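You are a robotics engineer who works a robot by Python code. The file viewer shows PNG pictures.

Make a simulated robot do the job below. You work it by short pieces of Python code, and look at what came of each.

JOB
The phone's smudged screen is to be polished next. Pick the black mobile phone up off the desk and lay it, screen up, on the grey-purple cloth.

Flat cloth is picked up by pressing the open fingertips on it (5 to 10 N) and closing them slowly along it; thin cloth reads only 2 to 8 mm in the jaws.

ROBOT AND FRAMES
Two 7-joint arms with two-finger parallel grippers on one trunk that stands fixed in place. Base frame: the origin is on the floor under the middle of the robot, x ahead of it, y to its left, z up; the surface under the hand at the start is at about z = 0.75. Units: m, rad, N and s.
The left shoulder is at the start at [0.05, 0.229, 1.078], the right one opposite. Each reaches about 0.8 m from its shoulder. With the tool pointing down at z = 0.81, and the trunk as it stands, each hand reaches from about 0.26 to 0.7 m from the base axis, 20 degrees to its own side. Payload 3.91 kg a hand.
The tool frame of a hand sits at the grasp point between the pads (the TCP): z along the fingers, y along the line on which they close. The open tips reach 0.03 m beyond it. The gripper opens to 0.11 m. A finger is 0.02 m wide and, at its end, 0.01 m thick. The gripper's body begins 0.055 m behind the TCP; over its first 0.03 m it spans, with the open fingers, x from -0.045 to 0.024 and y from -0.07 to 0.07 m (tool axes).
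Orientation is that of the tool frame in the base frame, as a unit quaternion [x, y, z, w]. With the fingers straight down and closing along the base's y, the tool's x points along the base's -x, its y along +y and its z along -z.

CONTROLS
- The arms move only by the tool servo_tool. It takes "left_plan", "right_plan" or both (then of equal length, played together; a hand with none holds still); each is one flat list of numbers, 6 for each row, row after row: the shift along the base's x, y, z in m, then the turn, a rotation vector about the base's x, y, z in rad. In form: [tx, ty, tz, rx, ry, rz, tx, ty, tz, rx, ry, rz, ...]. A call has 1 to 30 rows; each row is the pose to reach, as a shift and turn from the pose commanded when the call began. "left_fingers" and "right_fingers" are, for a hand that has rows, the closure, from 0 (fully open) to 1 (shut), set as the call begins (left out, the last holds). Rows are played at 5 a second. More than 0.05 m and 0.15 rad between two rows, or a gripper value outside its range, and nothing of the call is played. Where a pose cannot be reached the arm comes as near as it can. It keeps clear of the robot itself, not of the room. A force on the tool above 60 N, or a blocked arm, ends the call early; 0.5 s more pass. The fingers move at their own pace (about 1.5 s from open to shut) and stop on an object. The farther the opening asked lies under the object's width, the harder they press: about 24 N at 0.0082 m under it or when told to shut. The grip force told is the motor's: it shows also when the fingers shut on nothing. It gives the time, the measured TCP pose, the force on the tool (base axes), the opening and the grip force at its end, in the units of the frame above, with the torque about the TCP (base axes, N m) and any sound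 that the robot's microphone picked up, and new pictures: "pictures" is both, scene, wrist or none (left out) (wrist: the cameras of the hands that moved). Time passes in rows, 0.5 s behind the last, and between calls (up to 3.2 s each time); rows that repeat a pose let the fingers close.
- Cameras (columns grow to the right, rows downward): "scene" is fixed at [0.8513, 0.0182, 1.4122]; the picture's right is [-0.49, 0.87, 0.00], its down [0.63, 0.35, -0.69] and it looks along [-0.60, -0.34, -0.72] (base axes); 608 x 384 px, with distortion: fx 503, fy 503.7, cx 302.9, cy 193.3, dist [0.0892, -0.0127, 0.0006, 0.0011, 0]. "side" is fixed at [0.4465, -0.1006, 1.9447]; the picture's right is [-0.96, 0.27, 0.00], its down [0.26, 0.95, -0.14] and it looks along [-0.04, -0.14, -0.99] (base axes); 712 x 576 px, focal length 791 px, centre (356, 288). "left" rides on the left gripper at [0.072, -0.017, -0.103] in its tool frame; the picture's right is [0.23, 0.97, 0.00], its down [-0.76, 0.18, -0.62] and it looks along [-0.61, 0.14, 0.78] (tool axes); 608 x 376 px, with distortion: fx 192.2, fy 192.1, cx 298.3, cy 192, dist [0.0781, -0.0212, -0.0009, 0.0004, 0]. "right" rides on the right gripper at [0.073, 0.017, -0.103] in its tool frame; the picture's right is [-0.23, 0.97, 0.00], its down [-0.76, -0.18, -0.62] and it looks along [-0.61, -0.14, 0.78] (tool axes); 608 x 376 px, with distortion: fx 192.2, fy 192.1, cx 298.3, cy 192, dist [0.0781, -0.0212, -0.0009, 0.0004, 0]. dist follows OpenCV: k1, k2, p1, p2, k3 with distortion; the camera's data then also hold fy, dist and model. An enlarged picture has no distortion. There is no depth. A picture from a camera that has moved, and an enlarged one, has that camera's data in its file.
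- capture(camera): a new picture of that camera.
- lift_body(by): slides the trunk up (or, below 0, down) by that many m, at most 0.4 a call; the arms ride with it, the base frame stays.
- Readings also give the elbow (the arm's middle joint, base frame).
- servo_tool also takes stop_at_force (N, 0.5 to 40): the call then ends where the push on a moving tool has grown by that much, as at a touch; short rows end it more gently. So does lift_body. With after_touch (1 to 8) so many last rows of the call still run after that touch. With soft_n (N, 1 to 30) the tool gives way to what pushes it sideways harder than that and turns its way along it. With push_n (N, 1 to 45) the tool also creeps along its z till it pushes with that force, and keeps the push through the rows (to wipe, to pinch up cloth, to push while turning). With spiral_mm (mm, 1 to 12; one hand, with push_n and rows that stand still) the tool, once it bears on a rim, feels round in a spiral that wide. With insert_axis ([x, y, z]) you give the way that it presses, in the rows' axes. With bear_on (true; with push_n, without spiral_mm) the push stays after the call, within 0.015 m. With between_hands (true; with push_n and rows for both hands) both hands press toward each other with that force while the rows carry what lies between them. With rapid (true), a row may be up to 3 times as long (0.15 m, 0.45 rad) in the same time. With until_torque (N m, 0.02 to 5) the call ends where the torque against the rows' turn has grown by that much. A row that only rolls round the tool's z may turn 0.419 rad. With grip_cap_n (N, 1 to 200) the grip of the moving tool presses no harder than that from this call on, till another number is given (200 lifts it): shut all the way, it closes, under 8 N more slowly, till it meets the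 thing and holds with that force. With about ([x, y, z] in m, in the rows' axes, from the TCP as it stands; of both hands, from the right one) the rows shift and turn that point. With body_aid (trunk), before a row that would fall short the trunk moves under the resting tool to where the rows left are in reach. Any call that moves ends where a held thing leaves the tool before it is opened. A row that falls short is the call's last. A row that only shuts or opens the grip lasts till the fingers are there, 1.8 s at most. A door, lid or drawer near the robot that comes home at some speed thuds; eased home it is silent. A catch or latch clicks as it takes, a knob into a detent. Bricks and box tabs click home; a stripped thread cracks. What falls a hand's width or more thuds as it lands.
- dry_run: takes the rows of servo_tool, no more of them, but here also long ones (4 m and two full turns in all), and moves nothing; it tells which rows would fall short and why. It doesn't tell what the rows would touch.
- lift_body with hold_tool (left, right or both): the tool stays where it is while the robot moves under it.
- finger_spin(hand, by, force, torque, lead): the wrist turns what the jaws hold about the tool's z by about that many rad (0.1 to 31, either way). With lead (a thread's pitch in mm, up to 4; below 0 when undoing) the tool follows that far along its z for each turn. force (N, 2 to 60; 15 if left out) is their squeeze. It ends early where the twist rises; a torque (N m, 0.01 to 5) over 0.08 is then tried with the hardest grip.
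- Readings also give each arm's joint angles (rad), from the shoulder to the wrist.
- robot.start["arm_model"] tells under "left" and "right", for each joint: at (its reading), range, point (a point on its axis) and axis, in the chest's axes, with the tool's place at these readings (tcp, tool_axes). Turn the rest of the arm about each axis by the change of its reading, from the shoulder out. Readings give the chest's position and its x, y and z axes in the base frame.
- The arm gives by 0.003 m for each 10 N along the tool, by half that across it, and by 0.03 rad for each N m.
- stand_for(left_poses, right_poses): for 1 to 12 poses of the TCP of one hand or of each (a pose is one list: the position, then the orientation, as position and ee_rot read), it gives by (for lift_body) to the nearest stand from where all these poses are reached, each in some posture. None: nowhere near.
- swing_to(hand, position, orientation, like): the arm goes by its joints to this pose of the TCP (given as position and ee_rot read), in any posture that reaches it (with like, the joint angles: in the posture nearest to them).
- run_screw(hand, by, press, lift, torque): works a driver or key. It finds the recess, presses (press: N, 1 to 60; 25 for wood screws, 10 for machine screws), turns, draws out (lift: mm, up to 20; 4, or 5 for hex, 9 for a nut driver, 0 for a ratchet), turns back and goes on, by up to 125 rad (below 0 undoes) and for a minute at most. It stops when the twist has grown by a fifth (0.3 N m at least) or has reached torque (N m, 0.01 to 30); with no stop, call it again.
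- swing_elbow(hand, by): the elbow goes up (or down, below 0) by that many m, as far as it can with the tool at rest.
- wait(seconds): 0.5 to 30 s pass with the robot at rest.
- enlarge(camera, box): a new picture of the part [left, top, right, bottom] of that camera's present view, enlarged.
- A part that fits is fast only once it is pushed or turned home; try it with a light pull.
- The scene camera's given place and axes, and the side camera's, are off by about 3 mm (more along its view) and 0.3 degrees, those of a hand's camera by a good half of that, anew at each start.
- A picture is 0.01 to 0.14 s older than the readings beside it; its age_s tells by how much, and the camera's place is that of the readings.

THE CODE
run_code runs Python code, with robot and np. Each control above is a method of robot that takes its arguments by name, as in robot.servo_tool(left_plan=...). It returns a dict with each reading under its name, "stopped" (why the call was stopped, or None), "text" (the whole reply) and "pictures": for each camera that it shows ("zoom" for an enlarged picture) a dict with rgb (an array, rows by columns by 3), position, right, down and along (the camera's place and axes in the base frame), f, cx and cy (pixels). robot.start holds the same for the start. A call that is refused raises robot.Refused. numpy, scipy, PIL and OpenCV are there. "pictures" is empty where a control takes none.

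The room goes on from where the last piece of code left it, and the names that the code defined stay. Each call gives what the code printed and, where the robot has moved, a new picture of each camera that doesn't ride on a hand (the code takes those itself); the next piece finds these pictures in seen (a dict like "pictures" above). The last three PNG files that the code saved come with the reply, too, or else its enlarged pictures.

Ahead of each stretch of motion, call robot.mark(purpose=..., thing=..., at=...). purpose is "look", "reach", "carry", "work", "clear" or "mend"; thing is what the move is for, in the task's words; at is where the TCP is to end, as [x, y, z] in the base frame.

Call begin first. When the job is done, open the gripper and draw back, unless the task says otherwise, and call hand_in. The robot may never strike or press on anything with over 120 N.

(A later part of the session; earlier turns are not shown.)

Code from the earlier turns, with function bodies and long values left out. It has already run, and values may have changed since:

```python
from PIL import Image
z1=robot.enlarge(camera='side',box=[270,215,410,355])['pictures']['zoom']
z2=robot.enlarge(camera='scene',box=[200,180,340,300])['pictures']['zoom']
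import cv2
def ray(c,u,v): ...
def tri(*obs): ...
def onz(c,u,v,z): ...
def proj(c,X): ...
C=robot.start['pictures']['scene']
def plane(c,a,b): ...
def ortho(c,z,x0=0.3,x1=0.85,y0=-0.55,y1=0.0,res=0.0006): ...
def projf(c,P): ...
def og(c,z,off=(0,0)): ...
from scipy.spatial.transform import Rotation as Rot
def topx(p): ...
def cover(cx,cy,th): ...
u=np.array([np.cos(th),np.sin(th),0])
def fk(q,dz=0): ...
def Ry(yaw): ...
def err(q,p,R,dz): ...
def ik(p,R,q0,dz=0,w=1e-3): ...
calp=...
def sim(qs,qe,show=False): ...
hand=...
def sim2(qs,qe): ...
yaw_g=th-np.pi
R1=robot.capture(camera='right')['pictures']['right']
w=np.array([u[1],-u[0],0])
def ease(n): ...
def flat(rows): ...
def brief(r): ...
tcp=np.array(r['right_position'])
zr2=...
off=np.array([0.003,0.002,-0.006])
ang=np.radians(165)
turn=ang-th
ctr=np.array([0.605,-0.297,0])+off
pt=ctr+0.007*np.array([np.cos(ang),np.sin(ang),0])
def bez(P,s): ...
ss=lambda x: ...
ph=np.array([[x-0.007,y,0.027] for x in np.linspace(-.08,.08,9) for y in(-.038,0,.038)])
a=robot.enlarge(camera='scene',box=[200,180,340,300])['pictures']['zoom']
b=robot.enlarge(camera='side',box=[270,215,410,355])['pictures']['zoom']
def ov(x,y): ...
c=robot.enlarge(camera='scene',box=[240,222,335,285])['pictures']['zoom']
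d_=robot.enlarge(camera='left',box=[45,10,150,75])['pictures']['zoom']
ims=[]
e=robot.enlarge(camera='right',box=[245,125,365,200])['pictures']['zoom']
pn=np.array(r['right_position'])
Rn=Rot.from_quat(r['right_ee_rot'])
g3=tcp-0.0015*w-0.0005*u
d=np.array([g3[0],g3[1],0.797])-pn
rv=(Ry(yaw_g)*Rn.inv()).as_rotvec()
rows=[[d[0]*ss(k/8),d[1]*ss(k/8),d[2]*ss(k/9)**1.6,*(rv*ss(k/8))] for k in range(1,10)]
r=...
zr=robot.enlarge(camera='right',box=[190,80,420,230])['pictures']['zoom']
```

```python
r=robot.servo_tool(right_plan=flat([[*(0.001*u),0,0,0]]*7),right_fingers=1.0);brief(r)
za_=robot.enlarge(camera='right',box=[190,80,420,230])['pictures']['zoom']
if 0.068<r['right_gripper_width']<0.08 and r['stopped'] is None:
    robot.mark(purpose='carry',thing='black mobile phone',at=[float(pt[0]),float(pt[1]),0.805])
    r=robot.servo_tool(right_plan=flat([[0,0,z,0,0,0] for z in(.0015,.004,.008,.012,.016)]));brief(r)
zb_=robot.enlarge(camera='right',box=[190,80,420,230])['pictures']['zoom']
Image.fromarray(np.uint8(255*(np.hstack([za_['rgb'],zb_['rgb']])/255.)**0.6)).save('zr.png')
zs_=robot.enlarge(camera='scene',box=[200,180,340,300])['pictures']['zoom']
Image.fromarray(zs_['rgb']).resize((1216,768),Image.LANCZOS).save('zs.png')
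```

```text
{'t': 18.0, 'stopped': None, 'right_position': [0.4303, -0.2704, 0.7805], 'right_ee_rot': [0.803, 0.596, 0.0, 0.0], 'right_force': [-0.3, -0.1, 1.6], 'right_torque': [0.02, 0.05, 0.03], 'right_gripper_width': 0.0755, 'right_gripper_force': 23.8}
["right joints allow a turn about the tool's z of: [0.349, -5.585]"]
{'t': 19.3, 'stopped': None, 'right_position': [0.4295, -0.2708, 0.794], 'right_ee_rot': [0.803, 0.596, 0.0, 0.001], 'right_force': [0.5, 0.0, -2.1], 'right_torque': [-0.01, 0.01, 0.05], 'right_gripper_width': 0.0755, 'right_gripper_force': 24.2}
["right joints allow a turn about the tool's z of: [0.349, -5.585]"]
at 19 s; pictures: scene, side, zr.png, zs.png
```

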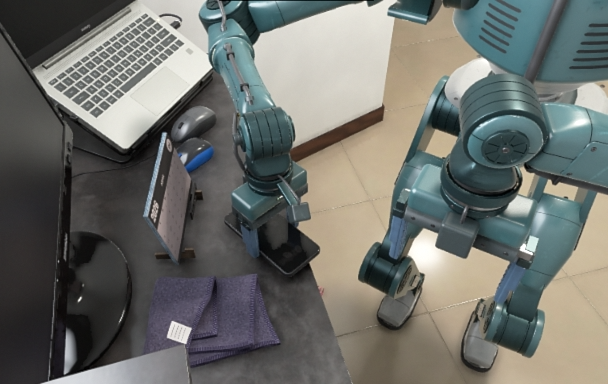

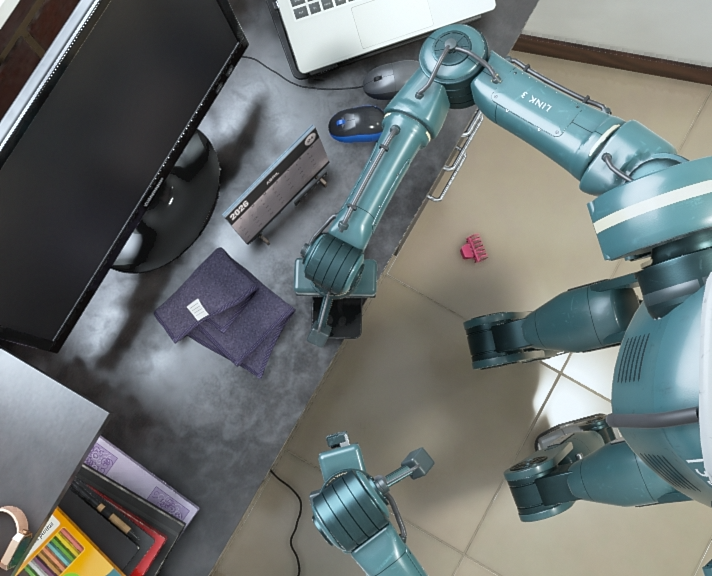

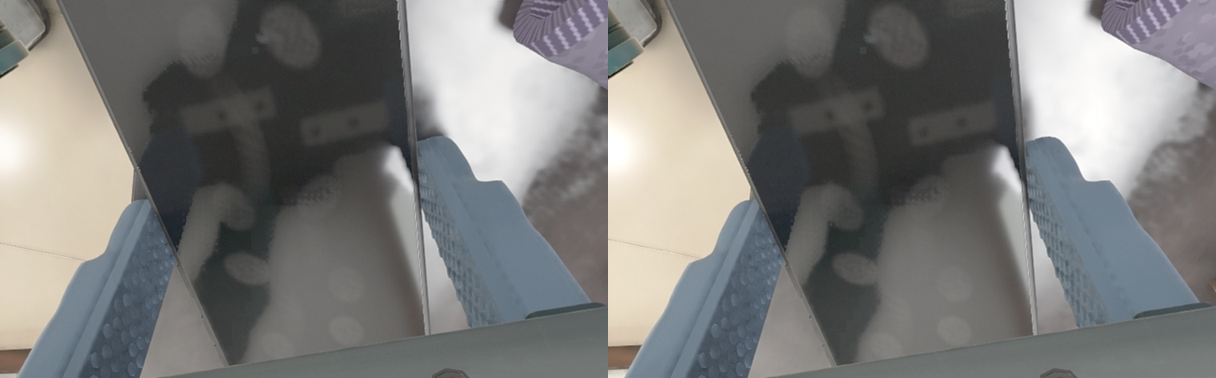

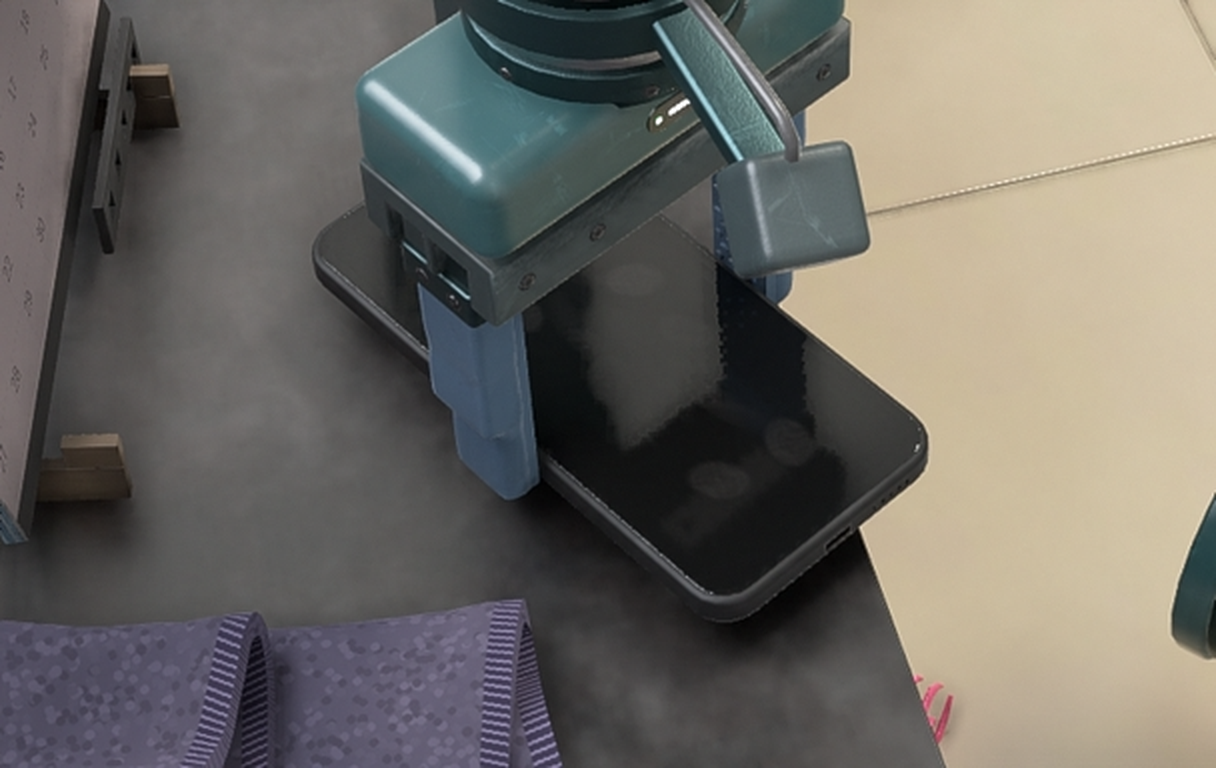

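```python
pg=g3+0.001*u;pg[2]=0.795
pt=ctr+0.005*np.array([np.cos(ang),np.sin(ang),0]);pt[2]=0.823
CP=[pg,pg+[0,0,0.045],[0.47,-0.23,0.84],[pt[0],-0.262,0.848],pt]
N=19;rows=[];cl=[]
for k,s in enumerate(ease(N)*0.8+0.2*np.arange(1,N+1)/N,1):
    p=bez(CP,s);a_=turn*ss((k-1)/(N-1));rows.append([*(p-pg),0,0,a_])
    pts_=np.vstack([ph,hand])@Ry(yaw_g+a_).as_matrix().T+p;cl.append(np.linalg.norm(pts_[:,None]-(calp+off)[None],axis=2).min())
print(np.round(cl,3));assert min(cl)>0.022
r=robot.servo_tool(right_plan=flat(rows),pictures='wrist');brief(r)
Image.fromarray(r['pictures']['right']['rgb']).resize((1216,752),Image.LANCZOS).save('R2.png')
zl=robot.enlarge(camera='left',box=[0,40,200,200])['pictures']['zoom']
Image.fromarray(zl['rgb']).resize((1216,752),Image.LANCZOS).save('zl.png')
```

```text
[0.058 0.058 0.057 0.057 0.056 0.055 0.053 0.051 0.051 0.042 0.031 0.045
 0.048 0.047 0.036 0.034 0.029 0.025 0.023]
{'t': 23.5, 'stopped': None, 'right_position': [0.6035, -0.2931, 0.8238], 'right_ee_rot': [0.131, 0.991, -0.002, -0.001], 'right_force': [0.8, 0.1, -1.9], 'right_torque': [-0.04, 0.02, -0.01], 'right_gripper_width': 0.0755, 'right_gripper_force': 24.0}
["right joints allow a turn about the tool's z of: [2.443, -3.491]"]
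at 24 s; pictures: scene, side, R2.png, zl.png
```

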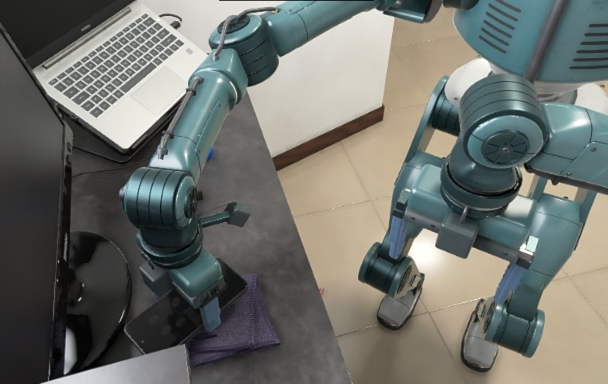

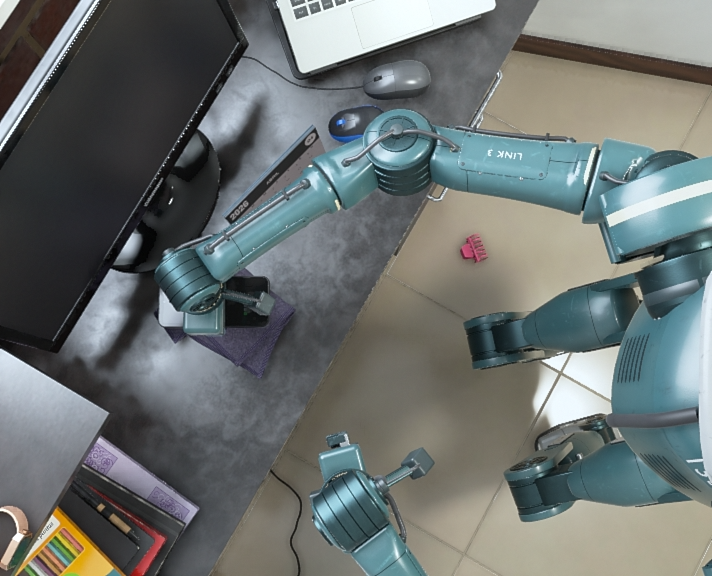

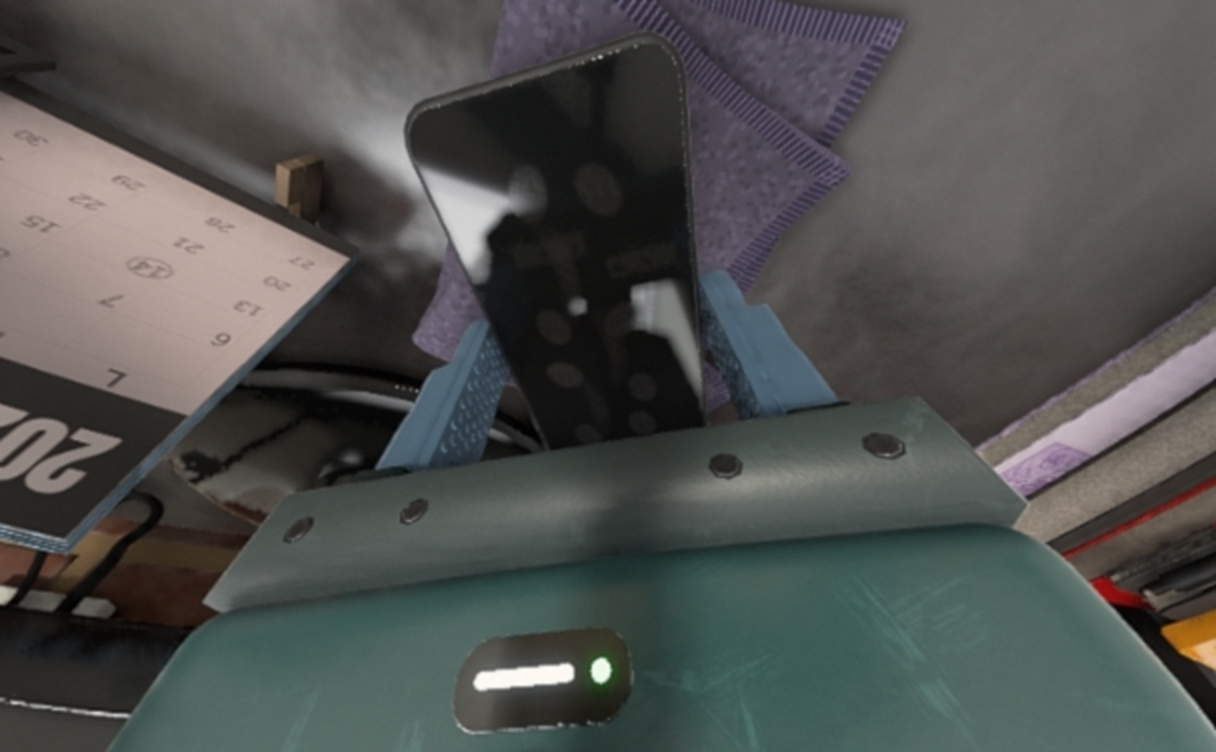

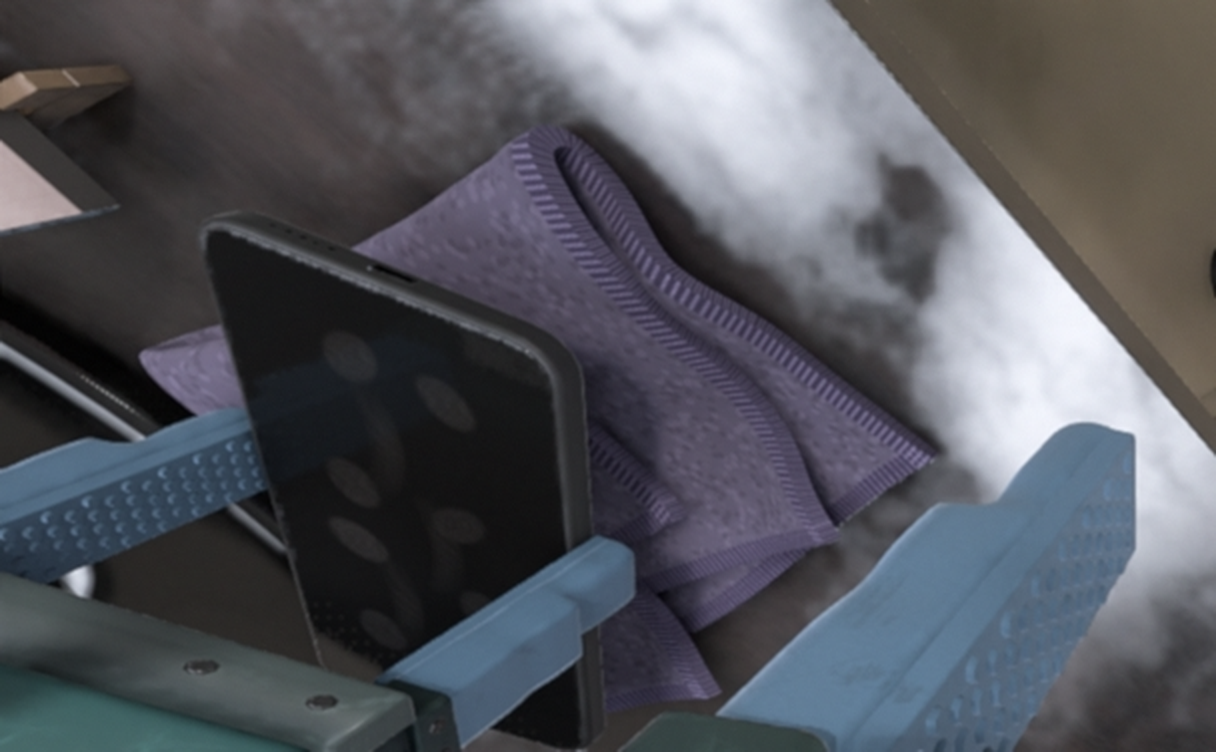

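```python
print(r['right_elbow'])
dz=np.cumsum([.002,.002]+[.0015]*19)
r=robot.servo_tool(right_plan=flat([[0,0,-z,0,0,0] for z in dz]),stop_at_force=2.8,pictures='wrist');brief(r)
Image.fromarray(r['pictures']['right']['rgb']).resize((1216,752),Image.LANCZOS).save('R2.png')
zl=robot.enlarge(camera='left',box=[0,40,200,200])['pictures']['zoom']
Image.fromarray(zl['rgb']).resize((1216,752),Image.LANCZOS).save('zl.png')
zs_=robot.enlarge(camera='scene',box=[115,255,295,380])['pictures']['zoom']
Image.fromarray(np.uint8(255*(zs_['rgb']/255.)**0.7)).resize((1216,768),Image.LANCZOS).save('zs.png')
```

```text
[0.3158, -0.3783, 1.0142]
{'t': 27.8, 'stopped': "stopped in row 19 (right hand): the force on the tool changed by as much as was asked; the commanded pose now lies on the row's line, as far along as the tool got", 'right_position': [0.6036, -0.294, 0.7978], 'right_ee_rot': [0.131, 0.991, -0.003, 0.0], 'right_force': [-0.4, -1.0, 1.0], 'right_torque': [-0.03, 0.01, 0.0], 'right_gripper_width': 0.0755, 'right_gripper_force': 24.2}
["right joints allow a turn about the tool's z of: [2.443, -3.491]", "stopped in row 19 (right hand): the force on the tool changed by as much as was asked; the commanded pose now lies on the row's line, as far along as the tool got"]
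at 28 s; pictures: scene, side, R2.png, zl.png, zs.png
```

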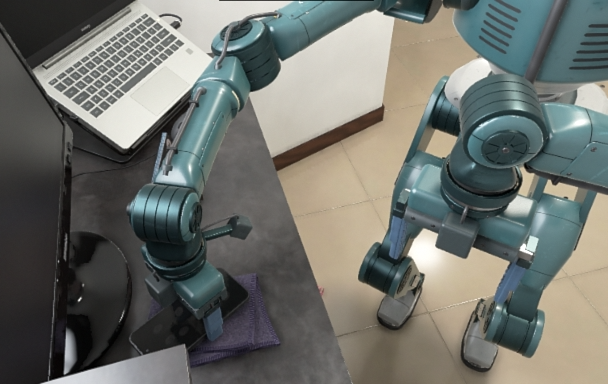

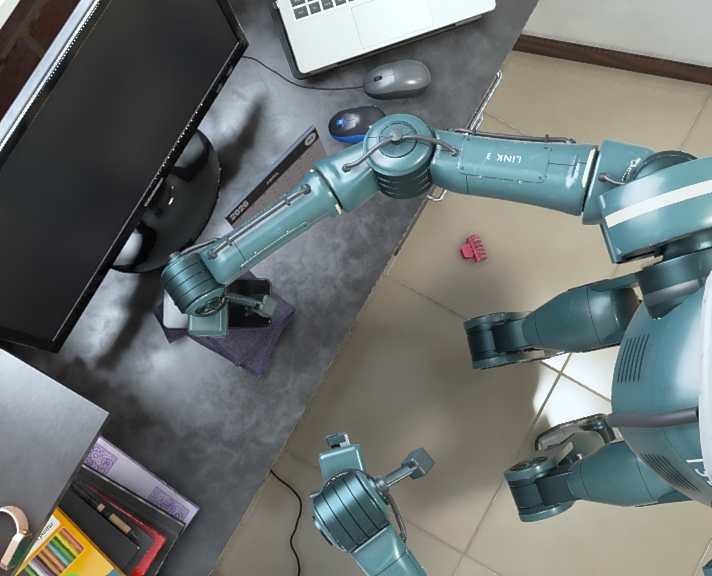

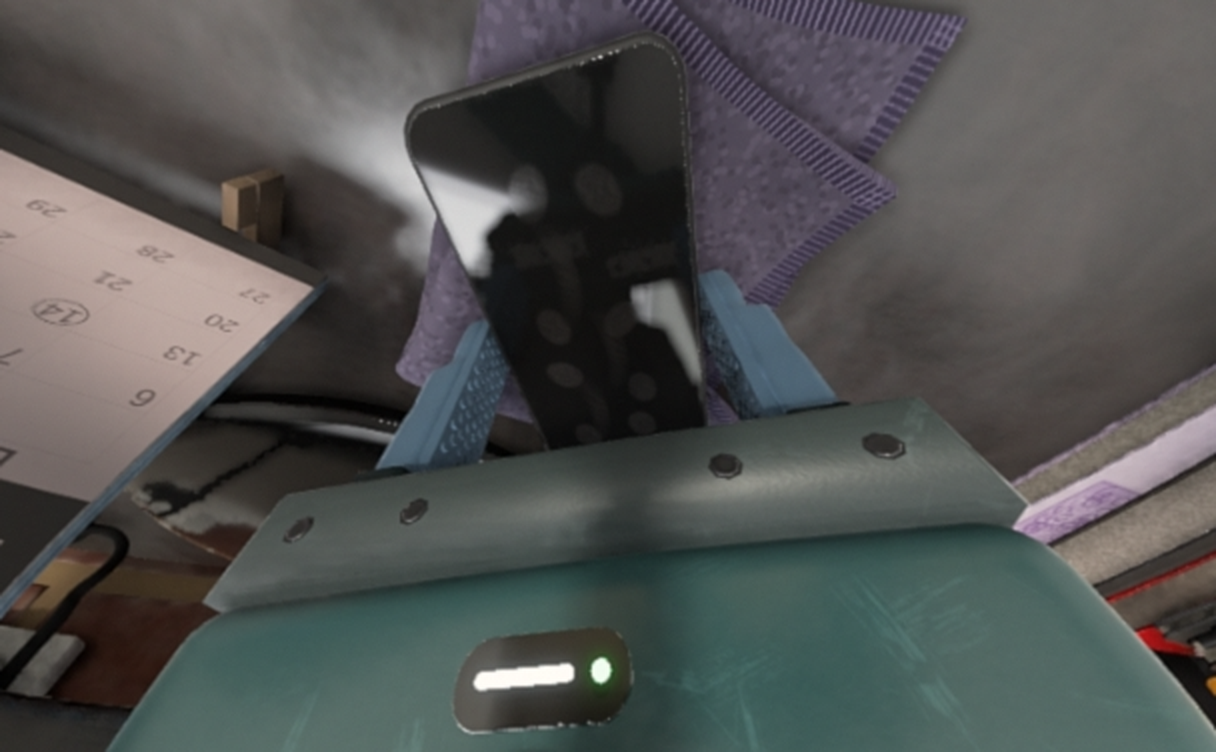

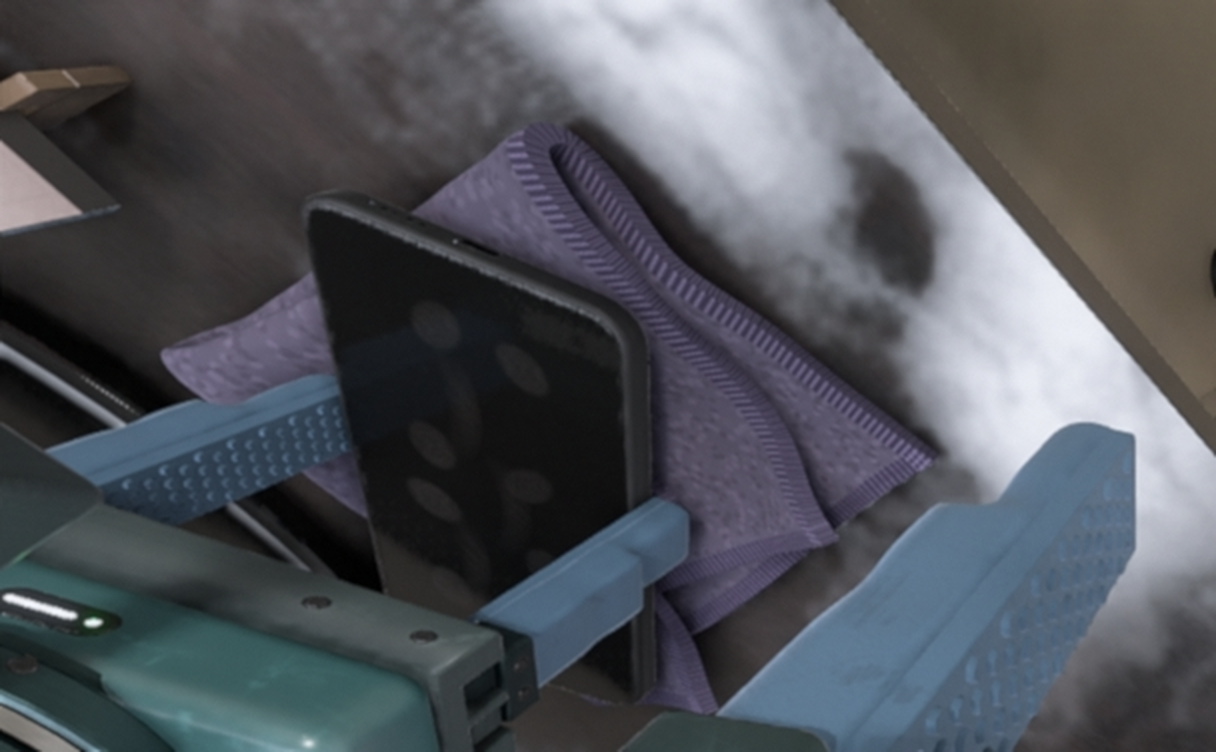

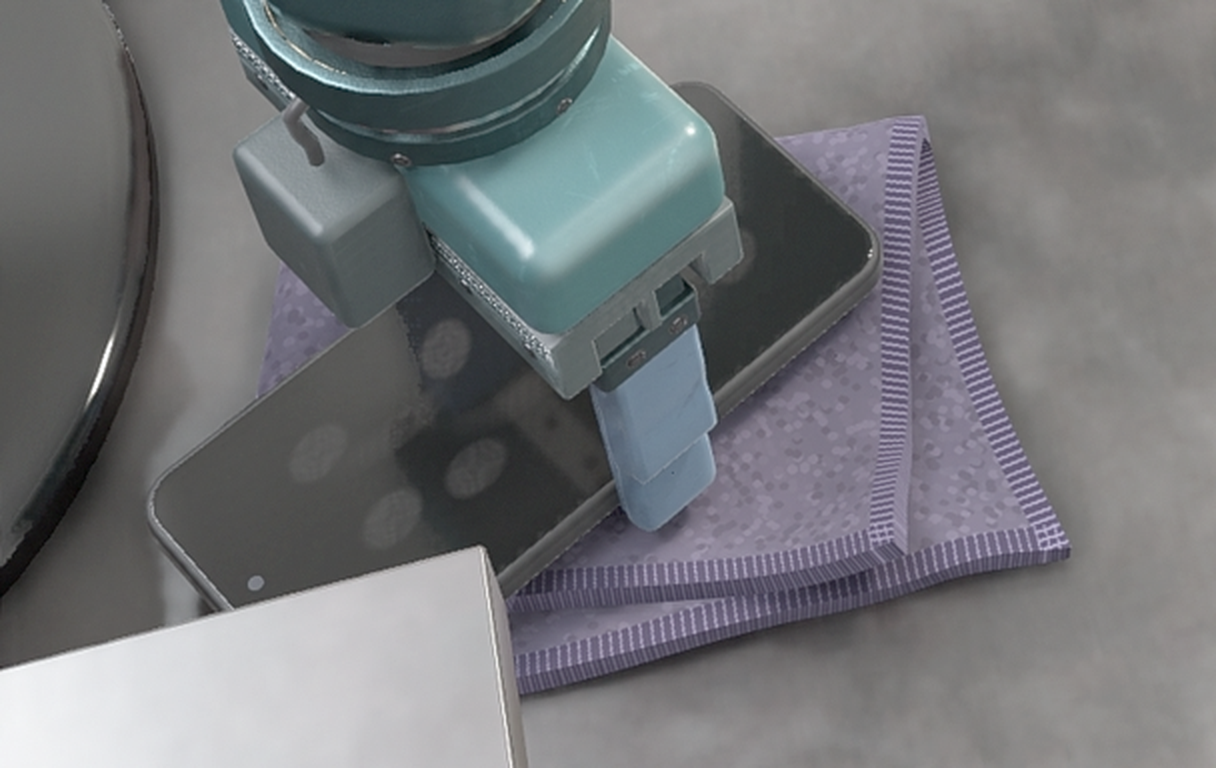

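```python
pn=np.array(r['right_position']);pend=np.array([0.50,-0.275,0.94])
robot.mark(purpose='clear',thing='black mobile phone',at=pend.tolist())
r=robot.servo_tool(right_plan=[0,0,0,0,0,0],right_fingers=0.16);brief(r)
if r['right_gripper_width']>0.086:
    CP=[pn,pn+[0,0,0.07],pn+[-0.01,0.01,0.125],pend]
    r=robot.servo_tool(right_plan=flat([[*(bez(CP,s)-pn),0,0,0] for s in ease(12)]),right_fingers=0.0,pictures='wrist');brief(r)
zl=robot.enlarge(camera='left',box=[0,40,200,200])['pictures']['zoom']
Image.fromarray(zl['rgb']).resize((1216,752),Image.LANCZOS).save('zl.png')
f1=robot.enlarge(camera='scene',box=[115,255,295,380])['pictures']['zoom']
Image.fromarray(np.uint8(255*(f1['rgb']/255.)**0.7)).resize((1216,768),Image.LANCZOS).save('zs.png')
f2=robot.enlarge(camera='side',box=[140,230,310,400])['pictures']['zoom']
Image.fromarray(f2['rgb']).save('f2.png')
```

```text
{'t': 28.6, 'stopped': None, 'right_position': [0.603, -0.2924, 0.7955], 'right_ee_rot': [0.131, 0.991, -0.003, 0.0], 'right_force': [-0.2, 1.0, 0.1], 'right_torque': [0.01, 0.01, 0.0], 'right_gripper_width': 0.0924, 'right_gripper_force': 0.1}
["right joints allow a turn about the tool's z of: [2.443, -3.491]"]
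{'t': 31.5, 'stopped': None, 'right_position': [0.4994, -0.2745, 0.9377], 'right_ee_rot': [0.131, 0.991, -0.001, 0.0], 'right_force': [-0.2, -0.4, -0.1], 'right_torque': [-0.01, 0.02, 0.01], 'right_gripper_width': 0.11, 'right_gripper_force': 0.0}
["right joints allow a turn about the tool's z of: [1.92, -3.84]"]
at 31 s; pictures: scene, side, zl.png, zs.png, f2.png
```

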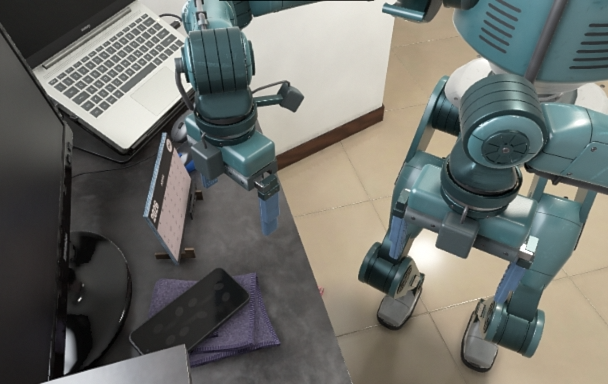

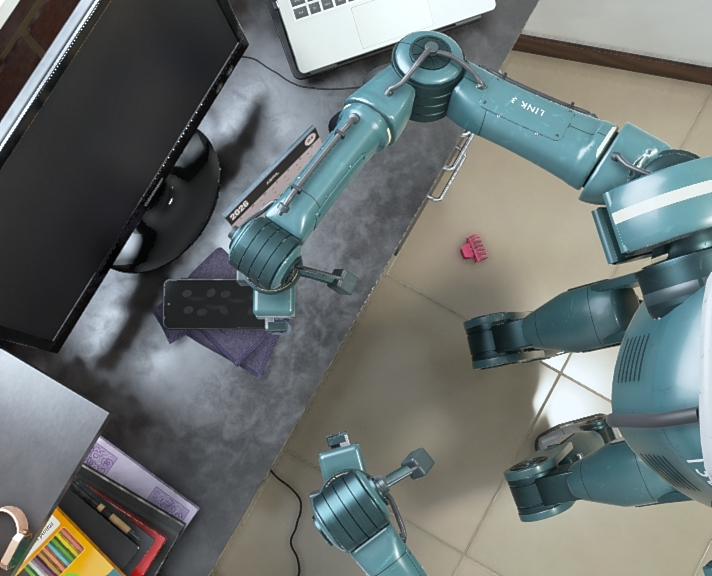

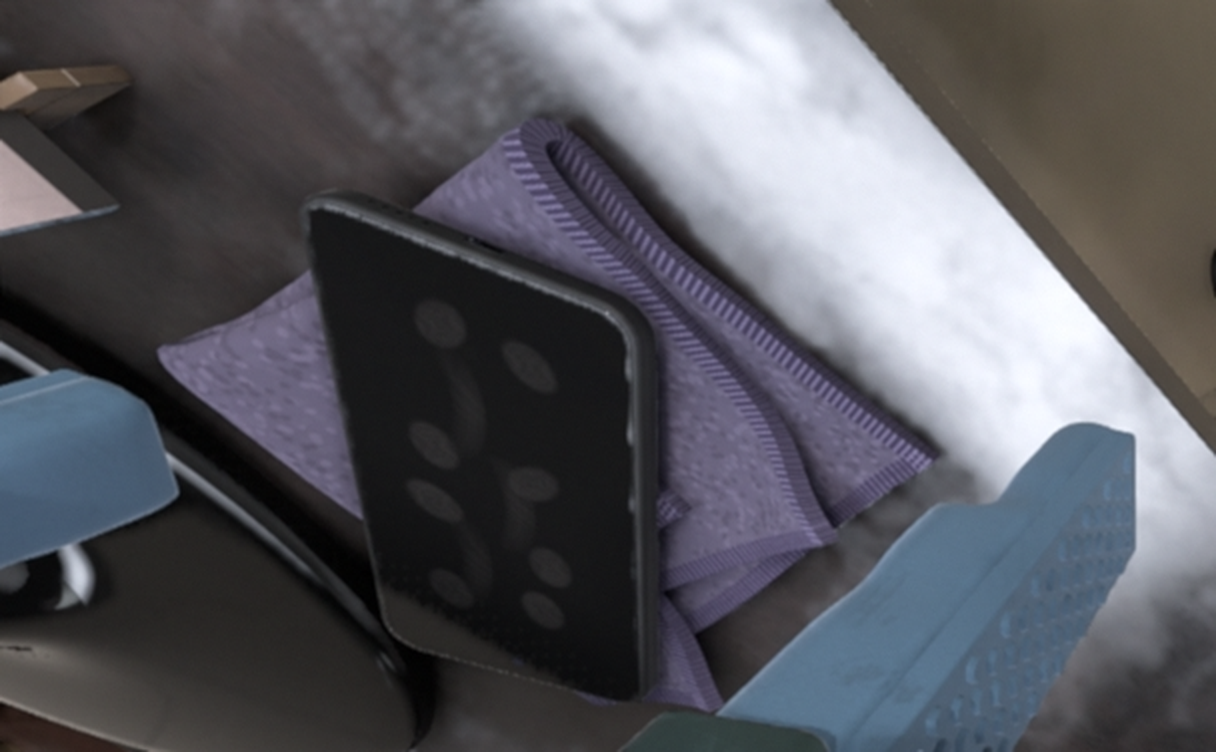

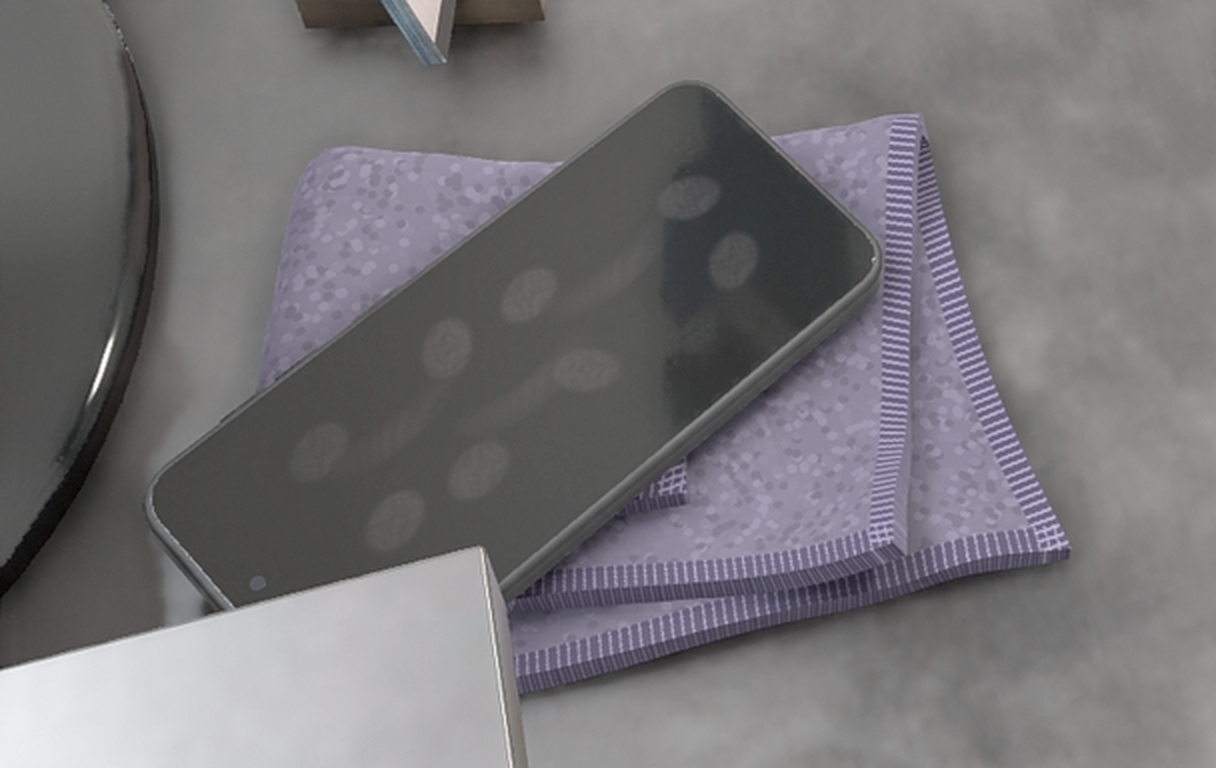

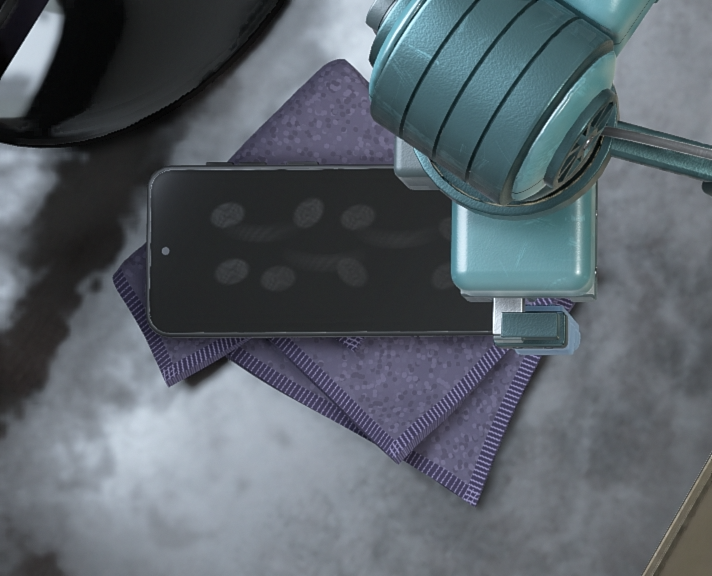

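```python
Q_=np.array([tri((f2,*a),(f1,b[0]/2,b[1]/2))[0] for a,b in[((165,251),(258,582)),((228,214),(319,451)),((231,271),(395,520)),((278,278),(480,470)),((308,213),(446,348)),((358,217),(528,295)),((351,271),(586,370))]])
n_=np.linalg.svd(Q_-Q_.mean(0))[2][2];print(Q_,np.degrees(np.arccos(abs(n_[2]))),cover(.605,-.297,ang))
```

```text
Traceback (most recent call last):
  File "code25", line 3, in <module>
    n_=np.linalg.svd(Q_-Q_.mean(0))[2][2];print(Q_,np.degrees(np.arccos(abs(n_[2]))),cover(.605,-.297,ang))
                                                                                     ~~~~~^^^^^^^^^^^^^^^^
  File "code6", line 10, in cover
    c,s=np.cos(th),np.sin(th);q=np.int32(topx(np.stack([cx+a*c-b*s,cy+a*s+b*c],-1))).clip(0,479);return mask[q[:,1],q[:,0]].mean()
                                                           ~^~
TypeError: unsupported operand type(s) for *: 'dict' and 'float'
at 31 s; pictures: none, as the robot has not moved
```

```python
print(Q_,np.degrees(np.arccos(abs(n_[2]))))
```

```text
[[ 0.6754 -0.3154  0.7805]
 [ 0.6449 -0.3239  0.7812]
 [ 0.6496 -0.2991  0.7804]
 [ 0.6306 -0.2908  0.7795]
 [ 0.6109 -0.315   0.7822]
 [ 0.5904 -0.3077  0.7814]
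 [ 0.5991 -0.2853  0.7798]] 3.8589625927542324
at 31 s; pictures: none, as the robot has not moved
```

Request:
hand_in()

```text
Handed in.
```

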